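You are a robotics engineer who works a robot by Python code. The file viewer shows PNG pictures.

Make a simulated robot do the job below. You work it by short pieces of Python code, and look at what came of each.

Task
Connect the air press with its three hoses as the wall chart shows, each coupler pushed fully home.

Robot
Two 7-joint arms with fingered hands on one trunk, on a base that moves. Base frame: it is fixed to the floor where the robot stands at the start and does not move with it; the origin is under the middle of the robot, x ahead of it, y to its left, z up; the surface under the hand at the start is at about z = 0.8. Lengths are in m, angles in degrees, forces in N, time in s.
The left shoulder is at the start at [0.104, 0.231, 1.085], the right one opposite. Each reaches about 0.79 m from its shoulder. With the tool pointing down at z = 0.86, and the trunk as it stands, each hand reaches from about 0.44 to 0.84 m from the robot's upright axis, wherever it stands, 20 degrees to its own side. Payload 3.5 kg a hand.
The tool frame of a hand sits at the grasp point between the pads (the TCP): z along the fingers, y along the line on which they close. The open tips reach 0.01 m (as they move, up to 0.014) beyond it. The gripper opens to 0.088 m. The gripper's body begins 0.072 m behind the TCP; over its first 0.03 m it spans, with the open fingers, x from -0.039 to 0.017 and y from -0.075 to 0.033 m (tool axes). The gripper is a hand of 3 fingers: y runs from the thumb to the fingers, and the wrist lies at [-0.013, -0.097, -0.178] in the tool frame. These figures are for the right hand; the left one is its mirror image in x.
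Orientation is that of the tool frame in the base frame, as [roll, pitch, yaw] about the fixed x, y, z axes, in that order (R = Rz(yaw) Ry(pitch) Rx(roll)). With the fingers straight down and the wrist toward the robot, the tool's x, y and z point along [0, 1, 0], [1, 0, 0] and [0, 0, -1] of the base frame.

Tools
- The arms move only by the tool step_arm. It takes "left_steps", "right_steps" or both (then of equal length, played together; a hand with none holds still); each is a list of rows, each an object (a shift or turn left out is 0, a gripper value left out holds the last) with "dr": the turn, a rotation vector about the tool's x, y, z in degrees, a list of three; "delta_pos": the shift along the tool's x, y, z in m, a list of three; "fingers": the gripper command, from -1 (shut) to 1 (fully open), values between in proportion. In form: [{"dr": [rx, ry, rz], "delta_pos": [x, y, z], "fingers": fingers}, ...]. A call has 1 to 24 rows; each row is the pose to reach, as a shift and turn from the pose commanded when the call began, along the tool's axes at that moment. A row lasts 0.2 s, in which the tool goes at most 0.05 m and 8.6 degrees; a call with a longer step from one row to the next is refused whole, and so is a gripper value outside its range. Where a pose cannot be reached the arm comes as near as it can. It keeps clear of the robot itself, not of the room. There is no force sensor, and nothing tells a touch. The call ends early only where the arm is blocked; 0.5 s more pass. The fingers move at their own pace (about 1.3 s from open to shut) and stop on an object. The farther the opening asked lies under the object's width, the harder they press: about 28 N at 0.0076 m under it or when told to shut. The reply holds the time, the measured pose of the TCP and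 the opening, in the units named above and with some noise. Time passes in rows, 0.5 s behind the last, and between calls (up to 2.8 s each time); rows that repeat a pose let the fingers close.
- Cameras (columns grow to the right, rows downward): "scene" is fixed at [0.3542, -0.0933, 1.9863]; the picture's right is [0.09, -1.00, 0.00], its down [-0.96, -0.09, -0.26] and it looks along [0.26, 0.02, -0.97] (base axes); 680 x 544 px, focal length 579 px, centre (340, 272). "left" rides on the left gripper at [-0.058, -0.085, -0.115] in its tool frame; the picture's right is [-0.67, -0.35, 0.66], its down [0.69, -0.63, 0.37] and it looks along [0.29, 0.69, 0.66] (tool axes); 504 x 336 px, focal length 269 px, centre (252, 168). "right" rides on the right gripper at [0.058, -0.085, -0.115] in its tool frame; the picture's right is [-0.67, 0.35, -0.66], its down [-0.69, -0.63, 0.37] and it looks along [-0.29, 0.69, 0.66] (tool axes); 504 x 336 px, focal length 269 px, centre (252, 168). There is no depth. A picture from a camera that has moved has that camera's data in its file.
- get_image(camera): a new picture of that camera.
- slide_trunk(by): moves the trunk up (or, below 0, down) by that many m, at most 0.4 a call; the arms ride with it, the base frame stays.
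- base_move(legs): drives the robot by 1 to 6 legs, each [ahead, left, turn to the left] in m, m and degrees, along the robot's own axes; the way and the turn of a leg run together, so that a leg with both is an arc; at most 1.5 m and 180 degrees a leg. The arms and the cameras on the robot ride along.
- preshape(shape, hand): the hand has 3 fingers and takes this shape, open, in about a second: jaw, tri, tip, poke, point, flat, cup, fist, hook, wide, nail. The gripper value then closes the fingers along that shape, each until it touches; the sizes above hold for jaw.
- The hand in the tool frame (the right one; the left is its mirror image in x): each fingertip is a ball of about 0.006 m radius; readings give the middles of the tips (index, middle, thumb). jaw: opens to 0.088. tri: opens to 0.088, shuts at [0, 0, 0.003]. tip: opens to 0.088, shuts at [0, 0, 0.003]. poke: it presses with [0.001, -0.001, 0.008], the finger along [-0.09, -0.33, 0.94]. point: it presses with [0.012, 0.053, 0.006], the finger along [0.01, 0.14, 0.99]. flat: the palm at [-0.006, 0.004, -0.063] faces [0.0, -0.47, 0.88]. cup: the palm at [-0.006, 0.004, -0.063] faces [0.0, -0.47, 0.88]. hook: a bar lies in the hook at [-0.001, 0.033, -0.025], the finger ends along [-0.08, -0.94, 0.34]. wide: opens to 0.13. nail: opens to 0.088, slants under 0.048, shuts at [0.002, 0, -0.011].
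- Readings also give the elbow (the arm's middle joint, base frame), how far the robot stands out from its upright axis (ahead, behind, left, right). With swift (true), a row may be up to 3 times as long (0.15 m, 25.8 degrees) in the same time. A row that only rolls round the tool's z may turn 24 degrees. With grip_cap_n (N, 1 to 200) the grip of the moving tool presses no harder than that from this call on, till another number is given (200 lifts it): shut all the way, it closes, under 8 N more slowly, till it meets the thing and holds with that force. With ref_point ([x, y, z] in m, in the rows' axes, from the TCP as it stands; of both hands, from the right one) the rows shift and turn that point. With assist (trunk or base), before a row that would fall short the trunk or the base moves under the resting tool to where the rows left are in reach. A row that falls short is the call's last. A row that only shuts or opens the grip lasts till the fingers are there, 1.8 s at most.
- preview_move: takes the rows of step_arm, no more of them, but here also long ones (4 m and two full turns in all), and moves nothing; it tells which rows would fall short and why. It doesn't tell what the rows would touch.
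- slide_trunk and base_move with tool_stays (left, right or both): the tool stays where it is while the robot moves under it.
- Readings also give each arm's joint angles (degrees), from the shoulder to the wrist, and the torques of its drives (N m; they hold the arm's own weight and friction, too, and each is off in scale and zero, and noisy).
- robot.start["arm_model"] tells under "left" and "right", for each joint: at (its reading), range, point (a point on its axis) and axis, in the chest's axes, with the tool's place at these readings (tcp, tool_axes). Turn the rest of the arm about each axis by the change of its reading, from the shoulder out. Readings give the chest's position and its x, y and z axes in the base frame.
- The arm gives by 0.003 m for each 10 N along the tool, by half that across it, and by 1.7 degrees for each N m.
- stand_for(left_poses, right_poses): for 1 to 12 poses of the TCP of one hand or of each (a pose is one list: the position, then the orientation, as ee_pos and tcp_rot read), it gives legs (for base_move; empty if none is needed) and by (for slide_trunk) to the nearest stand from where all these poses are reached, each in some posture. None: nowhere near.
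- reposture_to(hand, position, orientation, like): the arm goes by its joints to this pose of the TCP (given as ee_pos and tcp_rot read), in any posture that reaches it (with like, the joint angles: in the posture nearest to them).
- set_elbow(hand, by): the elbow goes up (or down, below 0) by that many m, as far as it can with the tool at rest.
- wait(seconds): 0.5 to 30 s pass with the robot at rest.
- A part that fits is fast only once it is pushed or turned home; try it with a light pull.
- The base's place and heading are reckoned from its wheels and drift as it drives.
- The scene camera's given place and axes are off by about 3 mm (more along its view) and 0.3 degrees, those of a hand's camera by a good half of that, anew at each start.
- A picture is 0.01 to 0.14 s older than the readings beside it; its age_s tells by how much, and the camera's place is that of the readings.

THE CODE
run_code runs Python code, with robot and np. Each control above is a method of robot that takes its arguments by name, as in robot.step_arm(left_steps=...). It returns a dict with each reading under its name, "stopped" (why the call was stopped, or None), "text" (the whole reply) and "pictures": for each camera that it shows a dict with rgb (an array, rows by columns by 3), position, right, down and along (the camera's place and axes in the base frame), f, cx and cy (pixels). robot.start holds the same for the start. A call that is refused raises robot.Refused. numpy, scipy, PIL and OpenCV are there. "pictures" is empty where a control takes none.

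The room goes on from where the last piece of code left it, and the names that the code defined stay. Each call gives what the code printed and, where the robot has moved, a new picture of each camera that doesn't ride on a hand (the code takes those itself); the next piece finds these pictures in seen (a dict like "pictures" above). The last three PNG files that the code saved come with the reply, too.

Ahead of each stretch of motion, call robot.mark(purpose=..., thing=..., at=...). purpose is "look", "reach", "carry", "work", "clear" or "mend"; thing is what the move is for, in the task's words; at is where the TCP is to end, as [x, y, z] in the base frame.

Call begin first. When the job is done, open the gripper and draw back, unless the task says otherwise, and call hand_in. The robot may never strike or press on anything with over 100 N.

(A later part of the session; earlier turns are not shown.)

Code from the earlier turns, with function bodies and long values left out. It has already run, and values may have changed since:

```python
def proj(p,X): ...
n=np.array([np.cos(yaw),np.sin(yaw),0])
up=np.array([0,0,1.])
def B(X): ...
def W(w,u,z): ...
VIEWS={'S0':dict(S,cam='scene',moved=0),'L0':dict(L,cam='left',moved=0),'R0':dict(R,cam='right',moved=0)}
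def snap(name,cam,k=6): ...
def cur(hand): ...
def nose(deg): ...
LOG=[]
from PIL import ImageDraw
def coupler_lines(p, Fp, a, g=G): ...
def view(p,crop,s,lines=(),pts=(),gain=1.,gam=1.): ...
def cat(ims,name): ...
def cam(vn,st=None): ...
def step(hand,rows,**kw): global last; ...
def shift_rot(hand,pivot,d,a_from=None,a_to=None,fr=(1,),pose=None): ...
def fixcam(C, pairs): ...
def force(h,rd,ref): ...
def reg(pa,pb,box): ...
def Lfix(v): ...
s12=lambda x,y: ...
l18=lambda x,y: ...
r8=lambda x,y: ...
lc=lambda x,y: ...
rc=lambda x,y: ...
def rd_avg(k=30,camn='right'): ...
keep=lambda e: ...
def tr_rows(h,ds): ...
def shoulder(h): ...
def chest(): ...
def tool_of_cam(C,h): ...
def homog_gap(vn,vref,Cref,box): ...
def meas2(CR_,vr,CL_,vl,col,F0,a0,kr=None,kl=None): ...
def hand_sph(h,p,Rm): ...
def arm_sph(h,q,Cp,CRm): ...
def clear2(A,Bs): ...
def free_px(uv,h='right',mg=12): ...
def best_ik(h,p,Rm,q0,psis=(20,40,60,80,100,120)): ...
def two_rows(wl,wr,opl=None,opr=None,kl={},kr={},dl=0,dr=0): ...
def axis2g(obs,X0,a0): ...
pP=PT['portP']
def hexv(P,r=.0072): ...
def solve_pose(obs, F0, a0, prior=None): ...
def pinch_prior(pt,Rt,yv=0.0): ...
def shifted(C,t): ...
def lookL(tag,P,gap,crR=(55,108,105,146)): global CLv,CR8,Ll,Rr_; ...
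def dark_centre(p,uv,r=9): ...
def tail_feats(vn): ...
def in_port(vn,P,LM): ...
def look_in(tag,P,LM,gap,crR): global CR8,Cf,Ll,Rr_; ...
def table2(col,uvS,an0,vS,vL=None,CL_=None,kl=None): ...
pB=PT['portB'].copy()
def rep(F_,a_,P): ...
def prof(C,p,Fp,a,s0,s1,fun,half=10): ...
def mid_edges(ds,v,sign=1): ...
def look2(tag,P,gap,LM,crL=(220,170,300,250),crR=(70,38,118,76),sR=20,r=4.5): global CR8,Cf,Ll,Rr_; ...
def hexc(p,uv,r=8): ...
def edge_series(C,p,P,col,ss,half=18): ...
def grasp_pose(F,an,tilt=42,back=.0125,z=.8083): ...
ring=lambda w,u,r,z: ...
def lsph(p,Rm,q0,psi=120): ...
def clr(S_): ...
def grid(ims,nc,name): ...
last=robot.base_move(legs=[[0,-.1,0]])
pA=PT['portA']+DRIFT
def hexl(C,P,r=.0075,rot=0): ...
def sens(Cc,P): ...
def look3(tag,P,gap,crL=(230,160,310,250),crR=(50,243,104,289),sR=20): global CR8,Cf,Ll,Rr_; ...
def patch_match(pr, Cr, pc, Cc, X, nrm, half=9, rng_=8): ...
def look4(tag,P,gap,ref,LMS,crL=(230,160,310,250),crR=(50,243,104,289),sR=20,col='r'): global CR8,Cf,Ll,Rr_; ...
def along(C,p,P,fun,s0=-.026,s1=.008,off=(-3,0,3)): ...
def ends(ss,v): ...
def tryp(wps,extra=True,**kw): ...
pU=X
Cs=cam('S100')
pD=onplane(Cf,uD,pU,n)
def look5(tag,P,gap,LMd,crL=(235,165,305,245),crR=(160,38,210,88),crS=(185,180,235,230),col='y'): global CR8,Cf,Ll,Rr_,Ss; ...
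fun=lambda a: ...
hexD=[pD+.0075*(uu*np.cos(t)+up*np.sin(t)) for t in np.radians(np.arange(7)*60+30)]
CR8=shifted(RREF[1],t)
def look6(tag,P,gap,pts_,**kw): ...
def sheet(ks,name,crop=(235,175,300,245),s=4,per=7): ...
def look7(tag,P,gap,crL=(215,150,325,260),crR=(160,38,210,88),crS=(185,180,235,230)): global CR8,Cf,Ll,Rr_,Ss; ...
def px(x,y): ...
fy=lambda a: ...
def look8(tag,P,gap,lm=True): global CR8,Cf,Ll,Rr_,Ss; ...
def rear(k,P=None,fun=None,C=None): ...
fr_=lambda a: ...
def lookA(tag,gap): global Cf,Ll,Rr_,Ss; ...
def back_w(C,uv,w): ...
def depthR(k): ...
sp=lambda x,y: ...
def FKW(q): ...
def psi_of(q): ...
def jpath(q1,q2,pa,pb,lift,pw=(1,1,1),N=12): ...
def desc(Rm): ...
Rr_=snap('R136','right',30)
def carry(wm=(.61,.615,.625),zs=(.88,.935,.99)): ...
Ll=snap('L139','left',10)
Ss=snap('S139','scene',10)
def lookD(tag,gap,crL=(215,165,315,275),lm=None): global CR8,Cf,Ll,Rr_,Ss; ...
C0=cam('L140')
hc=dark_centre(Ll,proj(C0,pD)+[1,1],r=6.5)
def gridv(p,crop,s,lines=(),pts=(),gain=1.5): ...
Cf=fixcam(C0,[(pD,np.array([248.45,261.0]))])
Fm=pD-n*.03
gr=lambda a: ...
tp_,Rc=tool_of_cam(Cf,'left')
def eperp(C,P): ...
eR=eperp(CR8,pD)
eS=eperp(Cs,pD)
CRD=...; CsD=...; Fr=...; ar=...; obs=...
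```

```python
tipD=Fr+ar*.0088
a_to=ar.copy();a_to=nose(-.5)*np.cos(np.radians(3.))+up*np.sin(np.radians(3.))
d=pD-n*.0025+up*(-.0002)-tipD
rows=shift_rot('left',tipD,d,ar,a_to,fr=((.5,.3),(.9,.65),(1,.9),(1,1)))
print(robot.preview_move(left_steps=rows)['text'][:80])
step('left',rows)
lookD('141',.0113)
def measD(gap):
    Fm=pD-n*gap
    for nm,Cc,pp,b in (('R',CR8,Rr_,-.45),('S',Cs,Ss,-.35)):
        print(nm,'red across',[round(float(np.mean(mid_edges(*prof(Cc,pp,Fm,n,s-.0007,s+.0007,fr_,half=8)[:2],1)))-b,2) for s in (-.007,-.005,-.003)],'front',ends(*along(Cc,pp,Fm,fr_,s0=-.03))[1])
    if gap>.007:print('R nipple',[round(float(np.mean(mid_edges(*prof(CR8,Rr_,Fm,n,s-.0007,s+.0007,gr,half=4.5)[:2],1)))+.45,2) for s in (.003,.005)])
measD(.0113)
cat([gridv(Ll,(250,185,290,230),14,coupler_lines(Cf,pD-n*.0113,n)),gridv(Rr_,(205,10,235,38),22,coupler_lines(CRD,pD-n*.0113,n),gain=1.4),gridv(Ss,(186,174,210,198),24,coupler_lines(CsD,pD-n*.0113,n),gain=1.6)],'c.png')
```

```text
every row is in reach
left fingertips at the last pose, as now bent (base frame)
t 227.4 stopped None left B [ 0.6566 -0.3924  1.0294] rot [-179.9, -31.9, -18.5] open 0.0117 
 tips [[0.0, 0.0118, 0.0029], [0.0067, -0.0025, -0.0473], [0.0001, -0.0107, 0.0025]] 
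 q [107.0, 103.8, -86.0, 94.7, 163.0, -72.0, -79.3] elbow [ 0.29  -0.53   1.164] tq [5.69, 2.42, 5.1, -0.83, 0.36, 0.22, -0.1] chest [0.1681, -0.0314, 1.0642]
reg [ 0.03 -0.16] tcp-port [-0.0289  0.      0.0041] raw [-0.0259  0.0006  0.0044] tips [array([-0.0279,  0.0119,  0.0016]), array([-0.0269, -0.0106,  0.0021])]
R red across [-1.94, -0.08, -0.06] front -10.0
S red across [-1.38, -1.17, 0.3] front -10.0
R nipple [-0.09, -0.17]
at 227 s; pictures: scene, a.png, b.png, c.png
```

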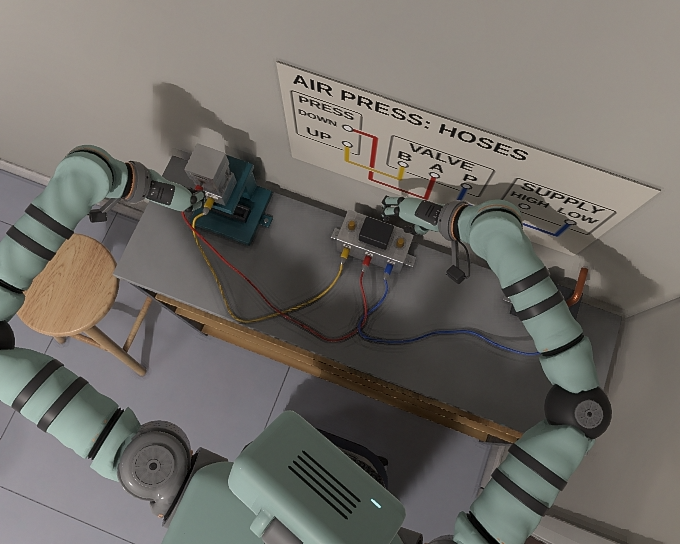

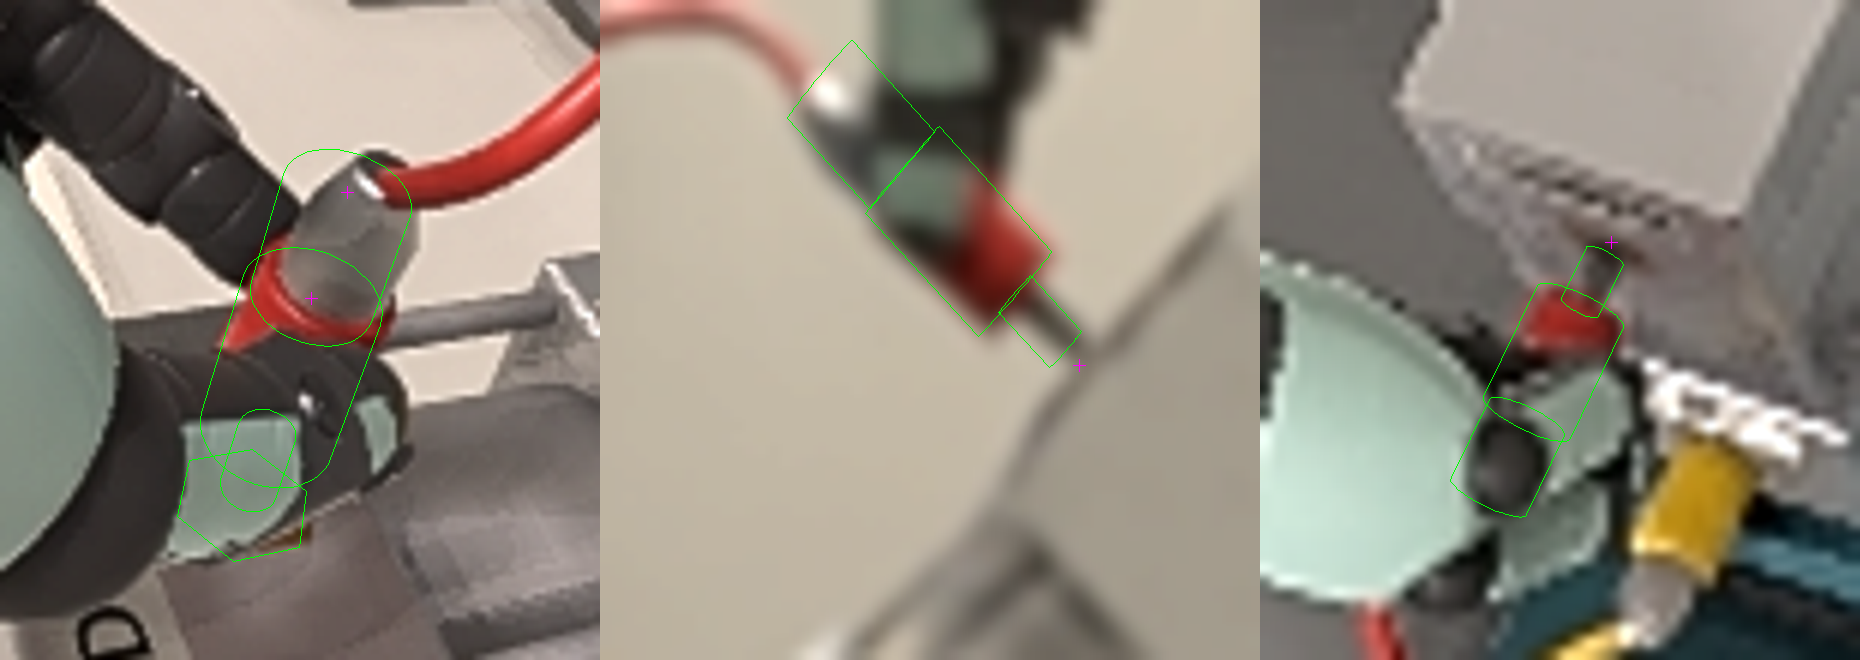

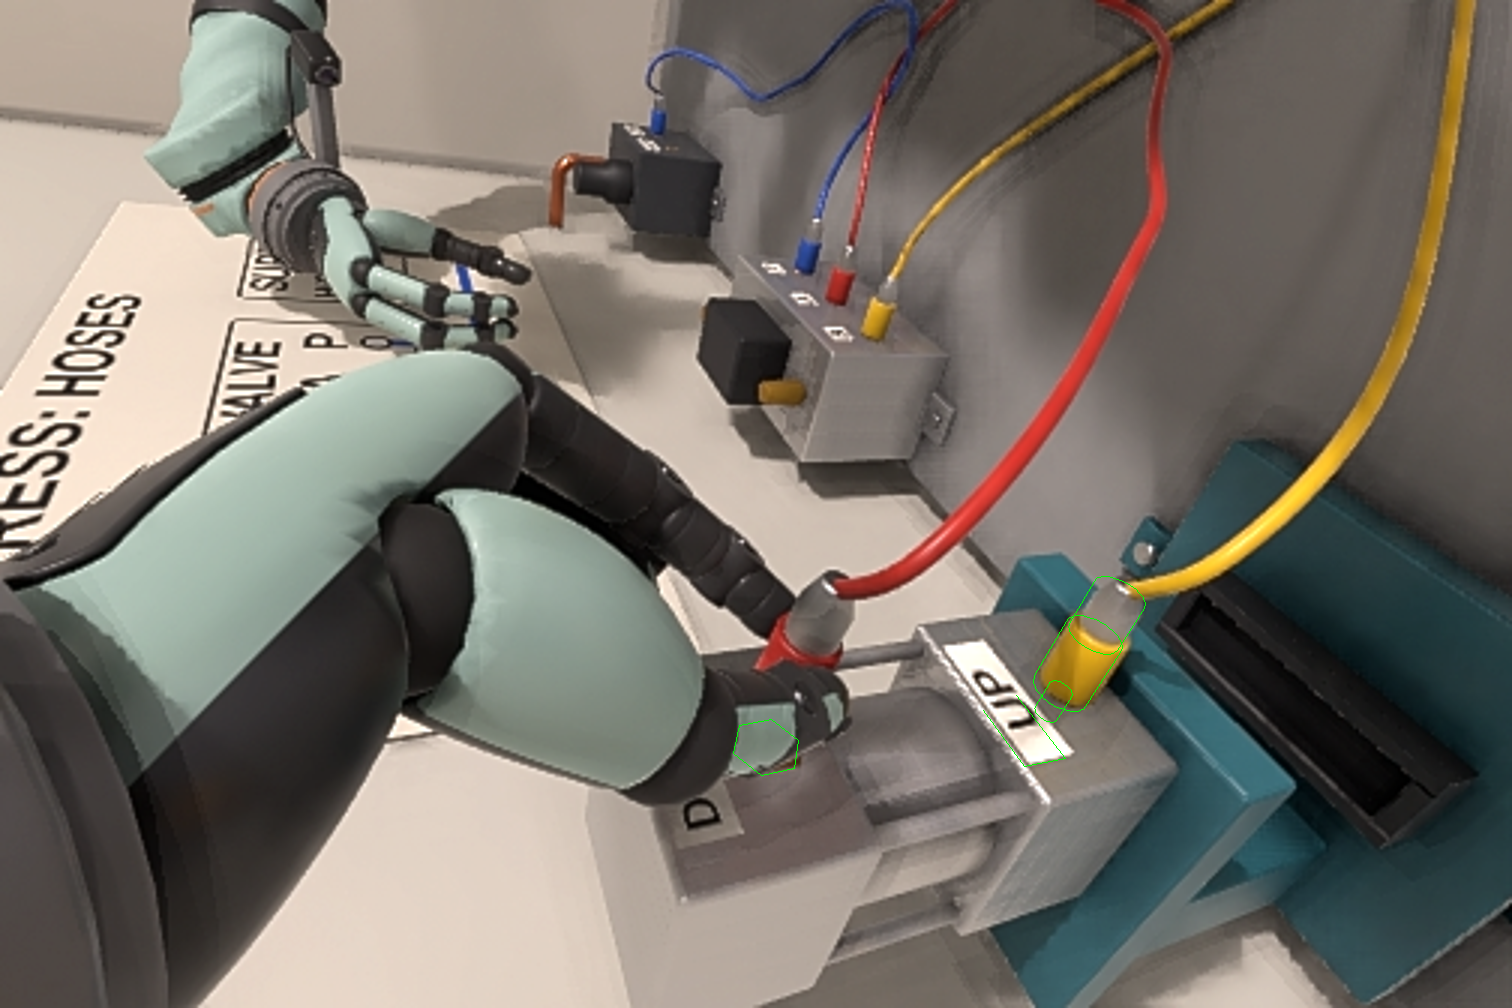

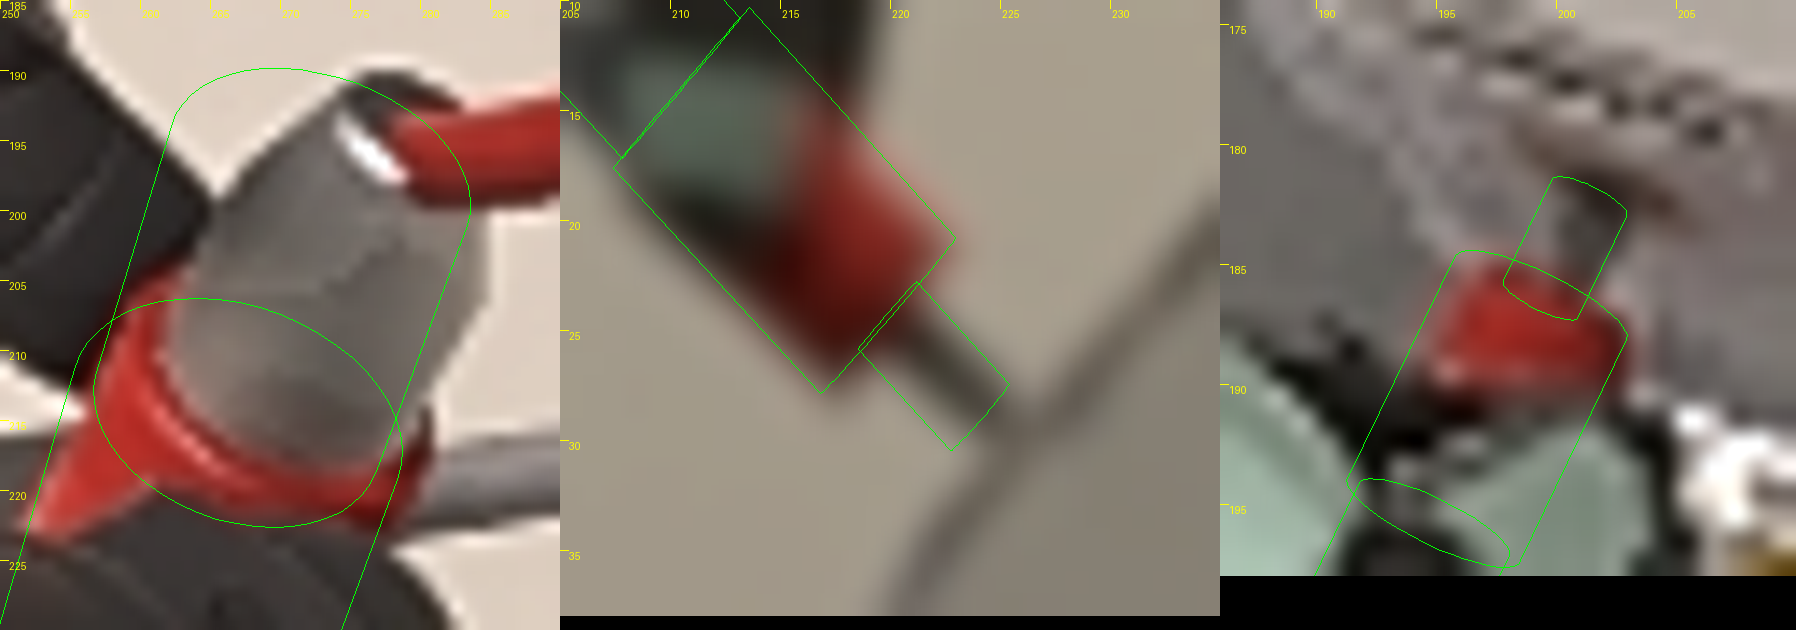

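```python
C140=fixcam(cam('L140'),[(pD,np.array([248.45,261.0]))])
LMD=[(back_w(C140,(224,285),B(pD)[0]),7),(back_w(C140,(326,251),B(pD)[0]),9),(back_w(C140,(312,232),B(pD)[0]),8),(back_w(C140,(218,311),B(pD)[0]),7)]
def fixD(tag):
    C=cam('L'+tag);pairs=[]
    for X,h in LMD:
        u0=proj(C,X)
        if not(12<u0[0]<492 and 12<u0[1]<324): continue
        uv,s_,t=patch_match(VIEWS['L140'],C140,VIEWS['L'+tag],C,X,n,half=h);print('lm',round(s_,3),t.round(2))
        if s_>.85:pairs.append((X,uv))
    return fixcam(C,pairs) if pairs else C
Cf=fixD('141');tp_,Rc=tool_of_cam(Cf,'left');Fm=pD-n*.0113
CRD=shifted(CR8,eR*-.45)
obs=[(Cf,-.0191,np.array([270.6,211.0]),.3,1.),(Cf,-.0326,np.array([278.2,194.2]),.4,2.),(CRD,0,np.array([220.2,24.8]),.4,.5),
     (CRD,-.003,proj(CRD,Fm-n*.003)-eR*.06,.25,50),(CRD,.003,proj(CRD,Fm+n*.003)-eR*.09,.15,50),(CRD,.005,proj(CRD,Fm+n*.005)-eR*.17,.15,50),
     (CsD,-.003,proj(CsD,Fm-n*.003)+eS*.3,.2,50),(CsD,0,np.array([199.9,186.3]),.3,.8),(CsD,.006,np.array([201.2,183.5]),.3,1.5)]
Fr,ar=solve_pose(obs,Fm,n,lambda F_,a:[(a@Rc[:,1])/.04,((F_-a*.014-tp_)@Rc[:,1]-.0005)/.001]);print(B(Fr-pD).round(4),B(ar).round(3),'tip',B(Fr+ar*.0088-pD).round(4),'pinch',B(Fr-ar*.0145-pD).round(4))
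print('tcp',B(tp_-pD).round(4),'tips',[B(tp_+Rc@np.array(last['left_fingertips'][i])-pD).round(4) for i in (0,2)])
```

```text
cam fix mm [-0.5 -0.4  0.1] [ 0.02 -0.02  0.01] res [-0. -0.]
lm 0.919 [ 1.87 -1.51]
lm 0.963 [ 1.63 -1.42]
lm 0.983 [ 1.54 -1.44]
lm 0.994 [ 1.62 -1.42]
cam fix mm [-0.8  0.9  0.5] [-0.06 -0.04  0.04] res [-0.2  0.   0.   0.1 -0.   0.1  0.2 -0.1]
res [ 1.3  0.4  0.3 -0.3 -1.2  0.5  0.  -0.9  0.   0.2  0.   0.3  0.  -0.7
 -0.4 -0.  -0.1 -0.1 -0.8 -0.1]
[-0.0113  0.0008  0.0001] [0.997 0.015 0.071] tip [-0.0025  0.001   0.0008] pinch [-0.0258  0.0006 -0.0009]
tcp [-0.0276  0.0001  0.0048] tips [array([-0.0266,  0.012 ,  0.0023]), array([-0.0257, -0.0105,  0.0028])]
at 227 s; pictures: none, as the robot has not moved
```

```python
REF141=[last]
p,Rt=cur('left')
robot.mark(purpose='work',thing='red hose coupler into PRESS DOWN',at=[float(v) for v in p+W(.016,-.0006,.001)])
rows=tr_rows('left',[(.001,-.0006,-.0005),(.003,-.0007,-.0005),(.005,-.0007,-.0003),(.007,-.0007,.0003)])
print(robot.preview_move(left_steps=rows)['text'][:80])
step('left',rows,grip_cap_n=12)
def lookD2(tag,gap):
    global Cf,CRD,tp_,Rc
    lookD(tag,gap);Cf=fixD(tag);tp_,Rc=tool_of_cam(Cf,'left');CRD=shifted(CR8,eR*-.45);measD(gap);Fm=pD-n*gap
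    print('F',force('left',last,REF141),'tcp',B(tp_-pD).round(4),'tips',[B(tp_+Rc@np.array(last['left_fingertips'][i])-pD).round(4) for i in (0,2)])
    cat([gridv(Ll,(248,178,298,230),13,coupler_lines(Cf,Fm,n),pts=[proj(Cf,Fm-n*.0326),proj(Cf,Fm-n*.0191)]),gridv(Rr_,(205,10,235,40),22,coupler_lines(CRD,Fm,n),gain=1.4),gridv(Ss,(188,172,212,198),24,coupler_lines(CsD,Fm,n),gain=1.6)],'a.png')
lookD2('142',.0055)
```

```text
every row is in reach
left fingertips at the last pose, as now bent (base frame)
t 228.6 stopped None left B [ 0.6603 -0.393   1.0321] rot [-179.9, -31.8, -18.5] open 0.0114 
 tips [[0.0001, 0.0112, 0.003], [0.0065, -0.002, -0.0491], [-0.0009, -0.01, 0.0021]] 
 q [106.9, 102.6, -85.8, 93.1, 163.3, -72.7, -79.2] elbow [ 0.295 -0.528  1.164] tq [5.74, 1.84, 5.56, -1.32, 0.22, 0.56, -0.32] chest [0.1664, -0.0298, 1.0654]
reg [0.1  0.19] tcp-port [-0.0227  0.0002  0.007 ] raw [-0.0222  0.0001  0.0071] tips [array([-0.0216,  0.0114,  0.0045]), array([-0.0219, -0.0098,  0.0047])]
lm 0.761 [-0.44 -0.6 ]
lm 0.911 [-0.79 -0.82]
lm 0.984 [-0.52 -0.62]
lm 0.997 [-0.78 -0.41]
cam fix mm [0.4 0.2 0.2] [-0.05  0.05  0.06] res [ 0.2  0.2 -0.1  0.  -0.  -0.2]
R red across [0.04, -0.0, 0.04] front -10.0
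S red across [-1.7, -1.55, -0.53] front -10.0
F [ 3.4 -0.  -0.1] tcp [-0.0224 -0.0001  0.0065] tips [array([-0.0213,  0.0112,  0.004 ]), array([-0.0216, -0.0101,  0.0043])]
at 229 s; pictures: scene, b.png, a.png
```

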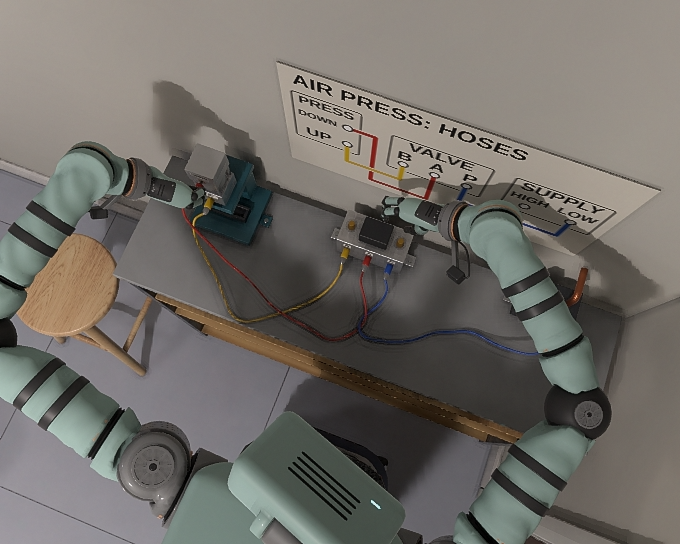

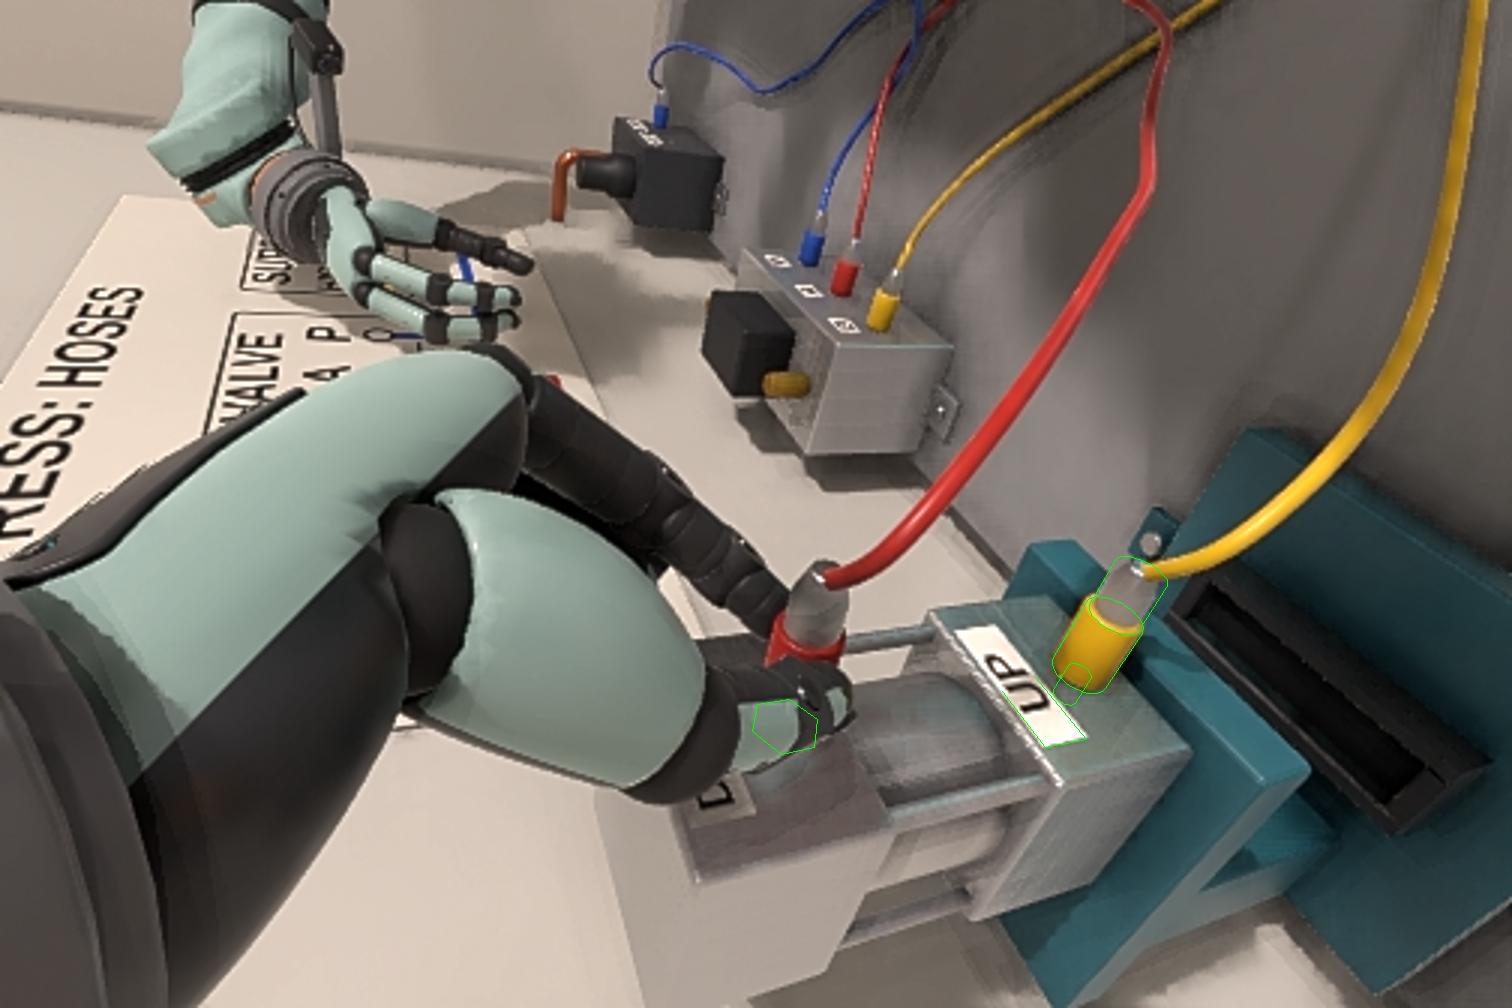

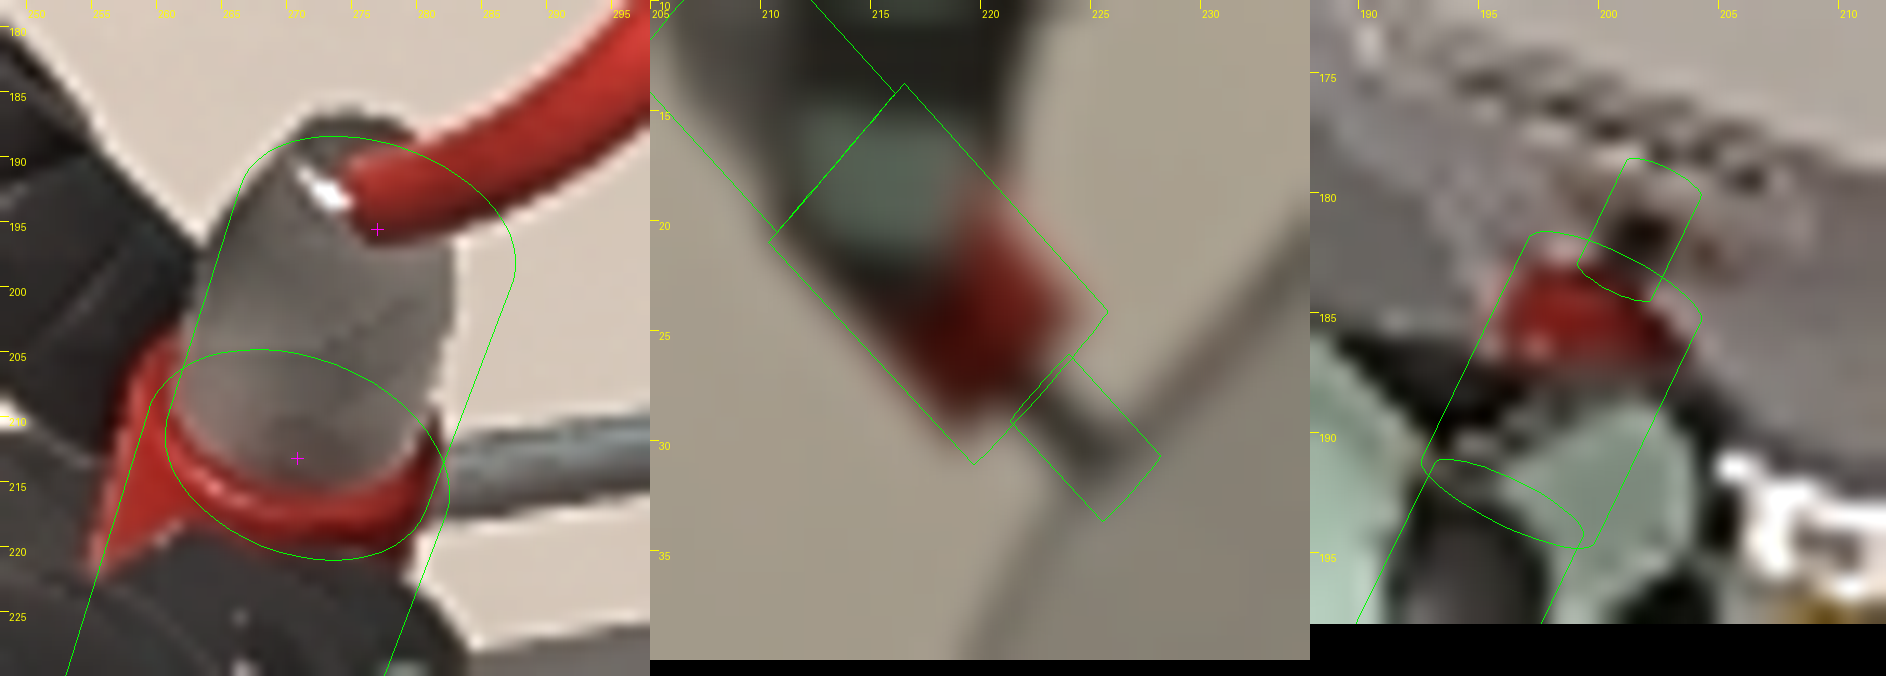

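```python
rows=tr_rows('left',[(.001,-.0005,0),(.003,-.0006,0),(.005,-.0006,0),(.007,-.0006,0),(.0085,-.0006,0)])
pv=robot.preview_move(left_steps=rows+tr_rows('left',[(.02,-.0006,0)]));print(pv['text'][:200])
step('left',rows,grip_cap_n=17)
lookD2('143',.003)
sheet(['L80','L93','L102','L142','L143'],'c.png',s=5,per=5)
```

```text
every row is in reach
left fingertips at the last pose, as now bent (base frame): [[0.761, 0.185, 1.028], [0.744, 0.204, 1.075], [0.766, 0.206, 1.028]]
t 230.1 stopped None left B [ 0.6709 -0.3939  1.0302] rot [-179.9, -31.9, -18.5] open 0.0001 
 tips [[-0.0013, 0.0039, 0.0034], [0.0075, -0.0032, -0.04], [0.0005, -0.0028, 0.0021]] 
 q [106.6, 100.9, -85.6, 90.9, 163.4, -73.0, -79.6] elbow [ 0.303 -0.526  1.164] tq [6.47, 2.99, 5.39, -0.83, 0.35, 0.17, -0.15] chest [0.167, -0.031, 1.0648]
reg [ 0.09 -0.28] tcp-port [-0.0123 -0.0011  0.0065] raw [-0.0116 -0.0009  0.0052] tips [array([-0.0118,  0.0028,  0.0029]), array([-0.0106, -0.0039,  0.005 ])]
lm 0.726 [-1.58  1.09]
lm 0.946 [-0.75  0.43]
lm 0.979 [-0.55  0.38]
lm 0.994 [-1.77  1.3 ]
cam fix mm [ 0.8 -0.2  0.9] [-0.01  0.01  0.02] res [ 0.1  0.1 -0.2  0.   0.1 -0.1]
R red across [3.82, 3.21, 4.17] front -10.0
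S red across [-2.52, -2.29, 1.7] front -10.0
F [-0.8 -0.8  1.2] tcp [-0.0121 -0.0006  0.0054] tips [array([-0.0116,  0.0033,  0.0018]), array([-0.0105, -0.0034,  0.0039])]
at 230 s; pictures: scene, b.png, a.png, c.png
```

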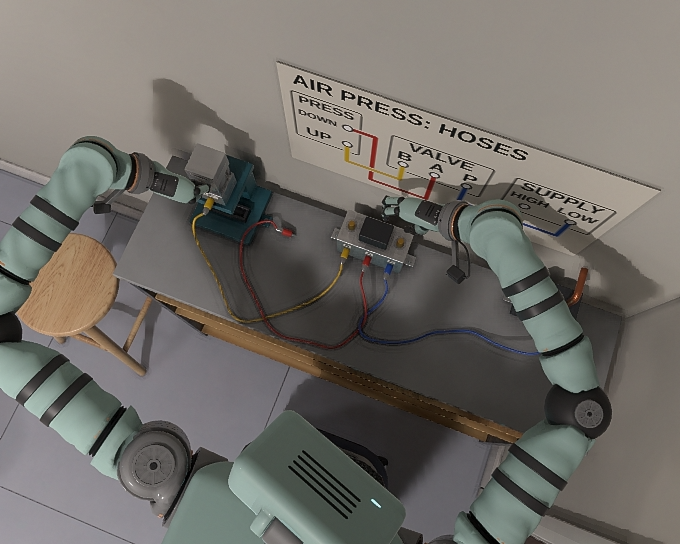

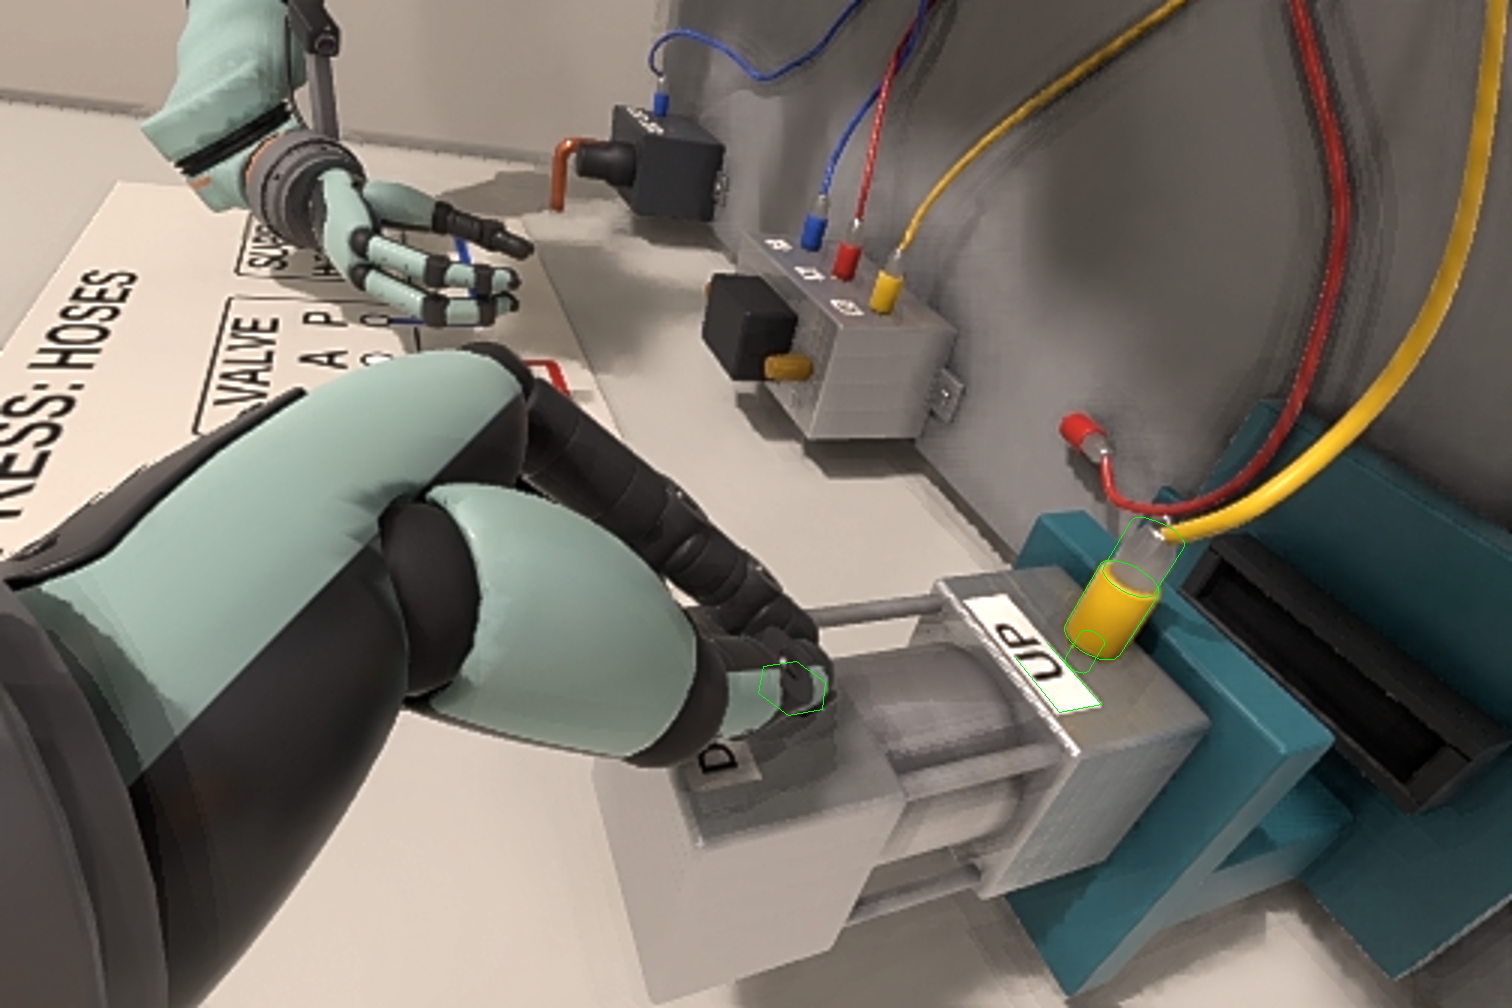

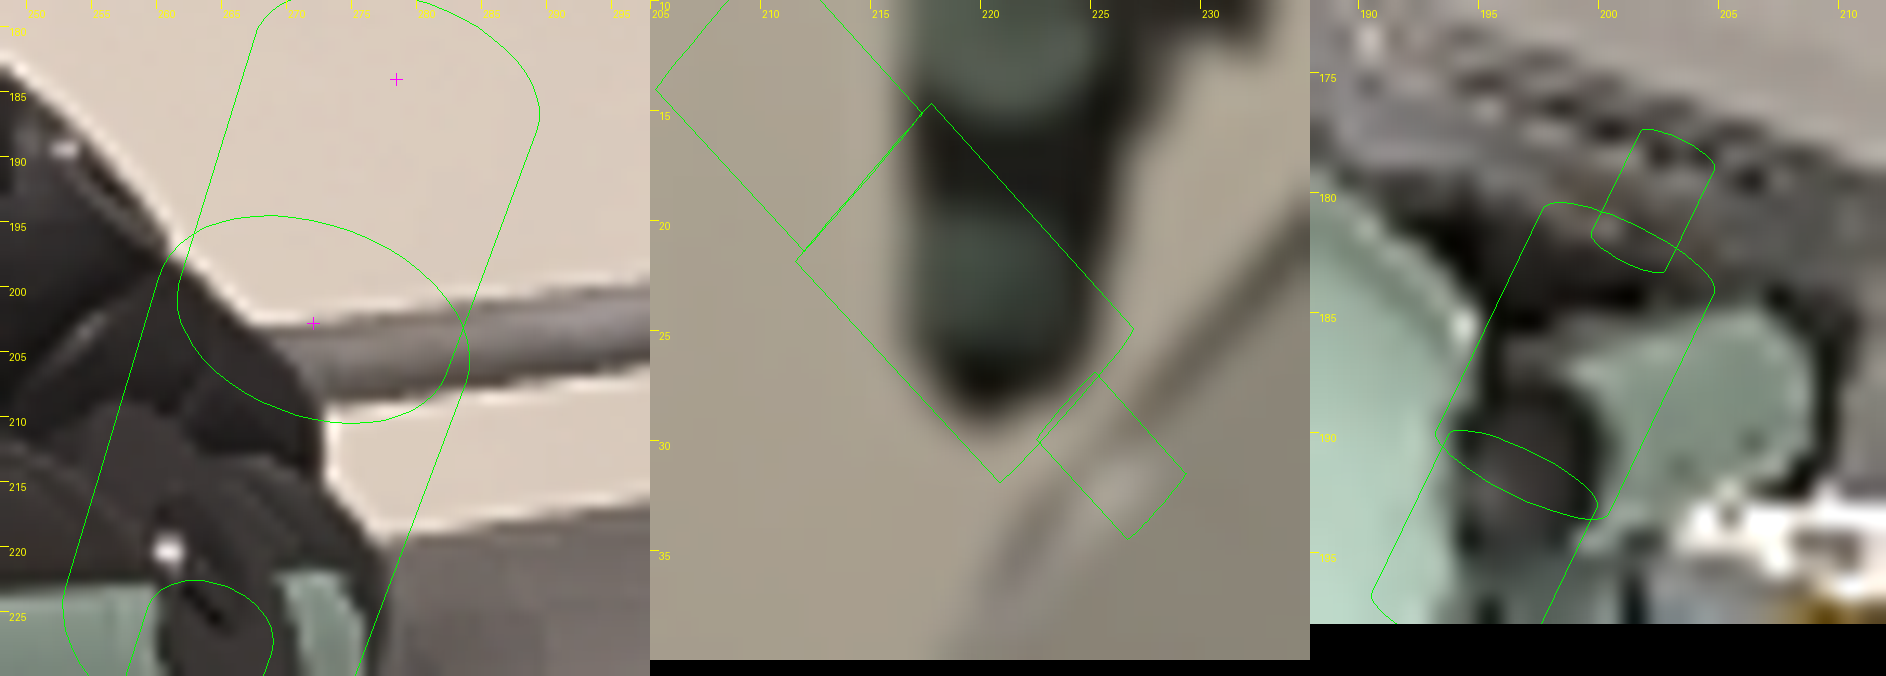

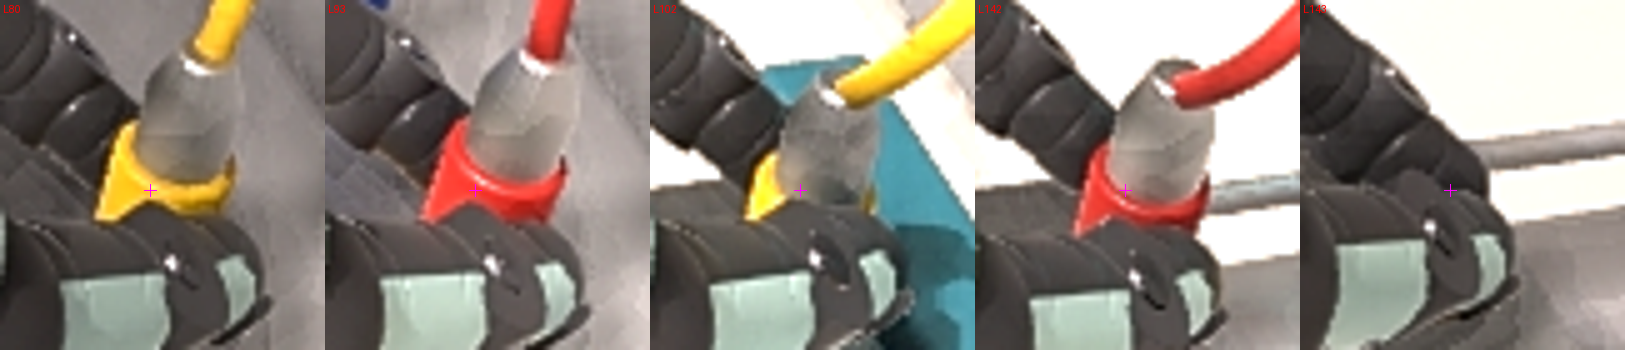

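```python
Ss=snap('S143b','scene',30);Rr_=snap('R143b','right',30);Ll=snap('L143b','left',10)
gridv(Ss,(225,190,345,300),11,gain=2).save('a.png')
view(Rr_,(0,0,300,336),4,gain=1.6).save('b.png')
gridv(Ll,(330,110,450,200),11,gain=1.6).save('c.png')
print(depthR('R143b'),'A',rear('S143b',pA,fr_),'B',rear('S143b',pB,fy),'P',rear('S143b',pP,lambda a:a[...,2]-a[...,0]),'UP',rear('S143b'))
prev=None
for r_ in LOG:
    s_=(r_.get('left_shape'),r_.get('right_shape'))
    if s_!=prev:print(r_['t'],s_);prev=s_
```

```text
[(-20.4, -0.8), (-20.2, -0.4), (-20.2, -0.2)] A -19.95 B -20.03 P -19.77 UP -20.19
6.0 ('jaw', 'jaw')
90.9 ('tip', 'jaw')
at 230 s; pictures: a.png, b.png, c.png
```

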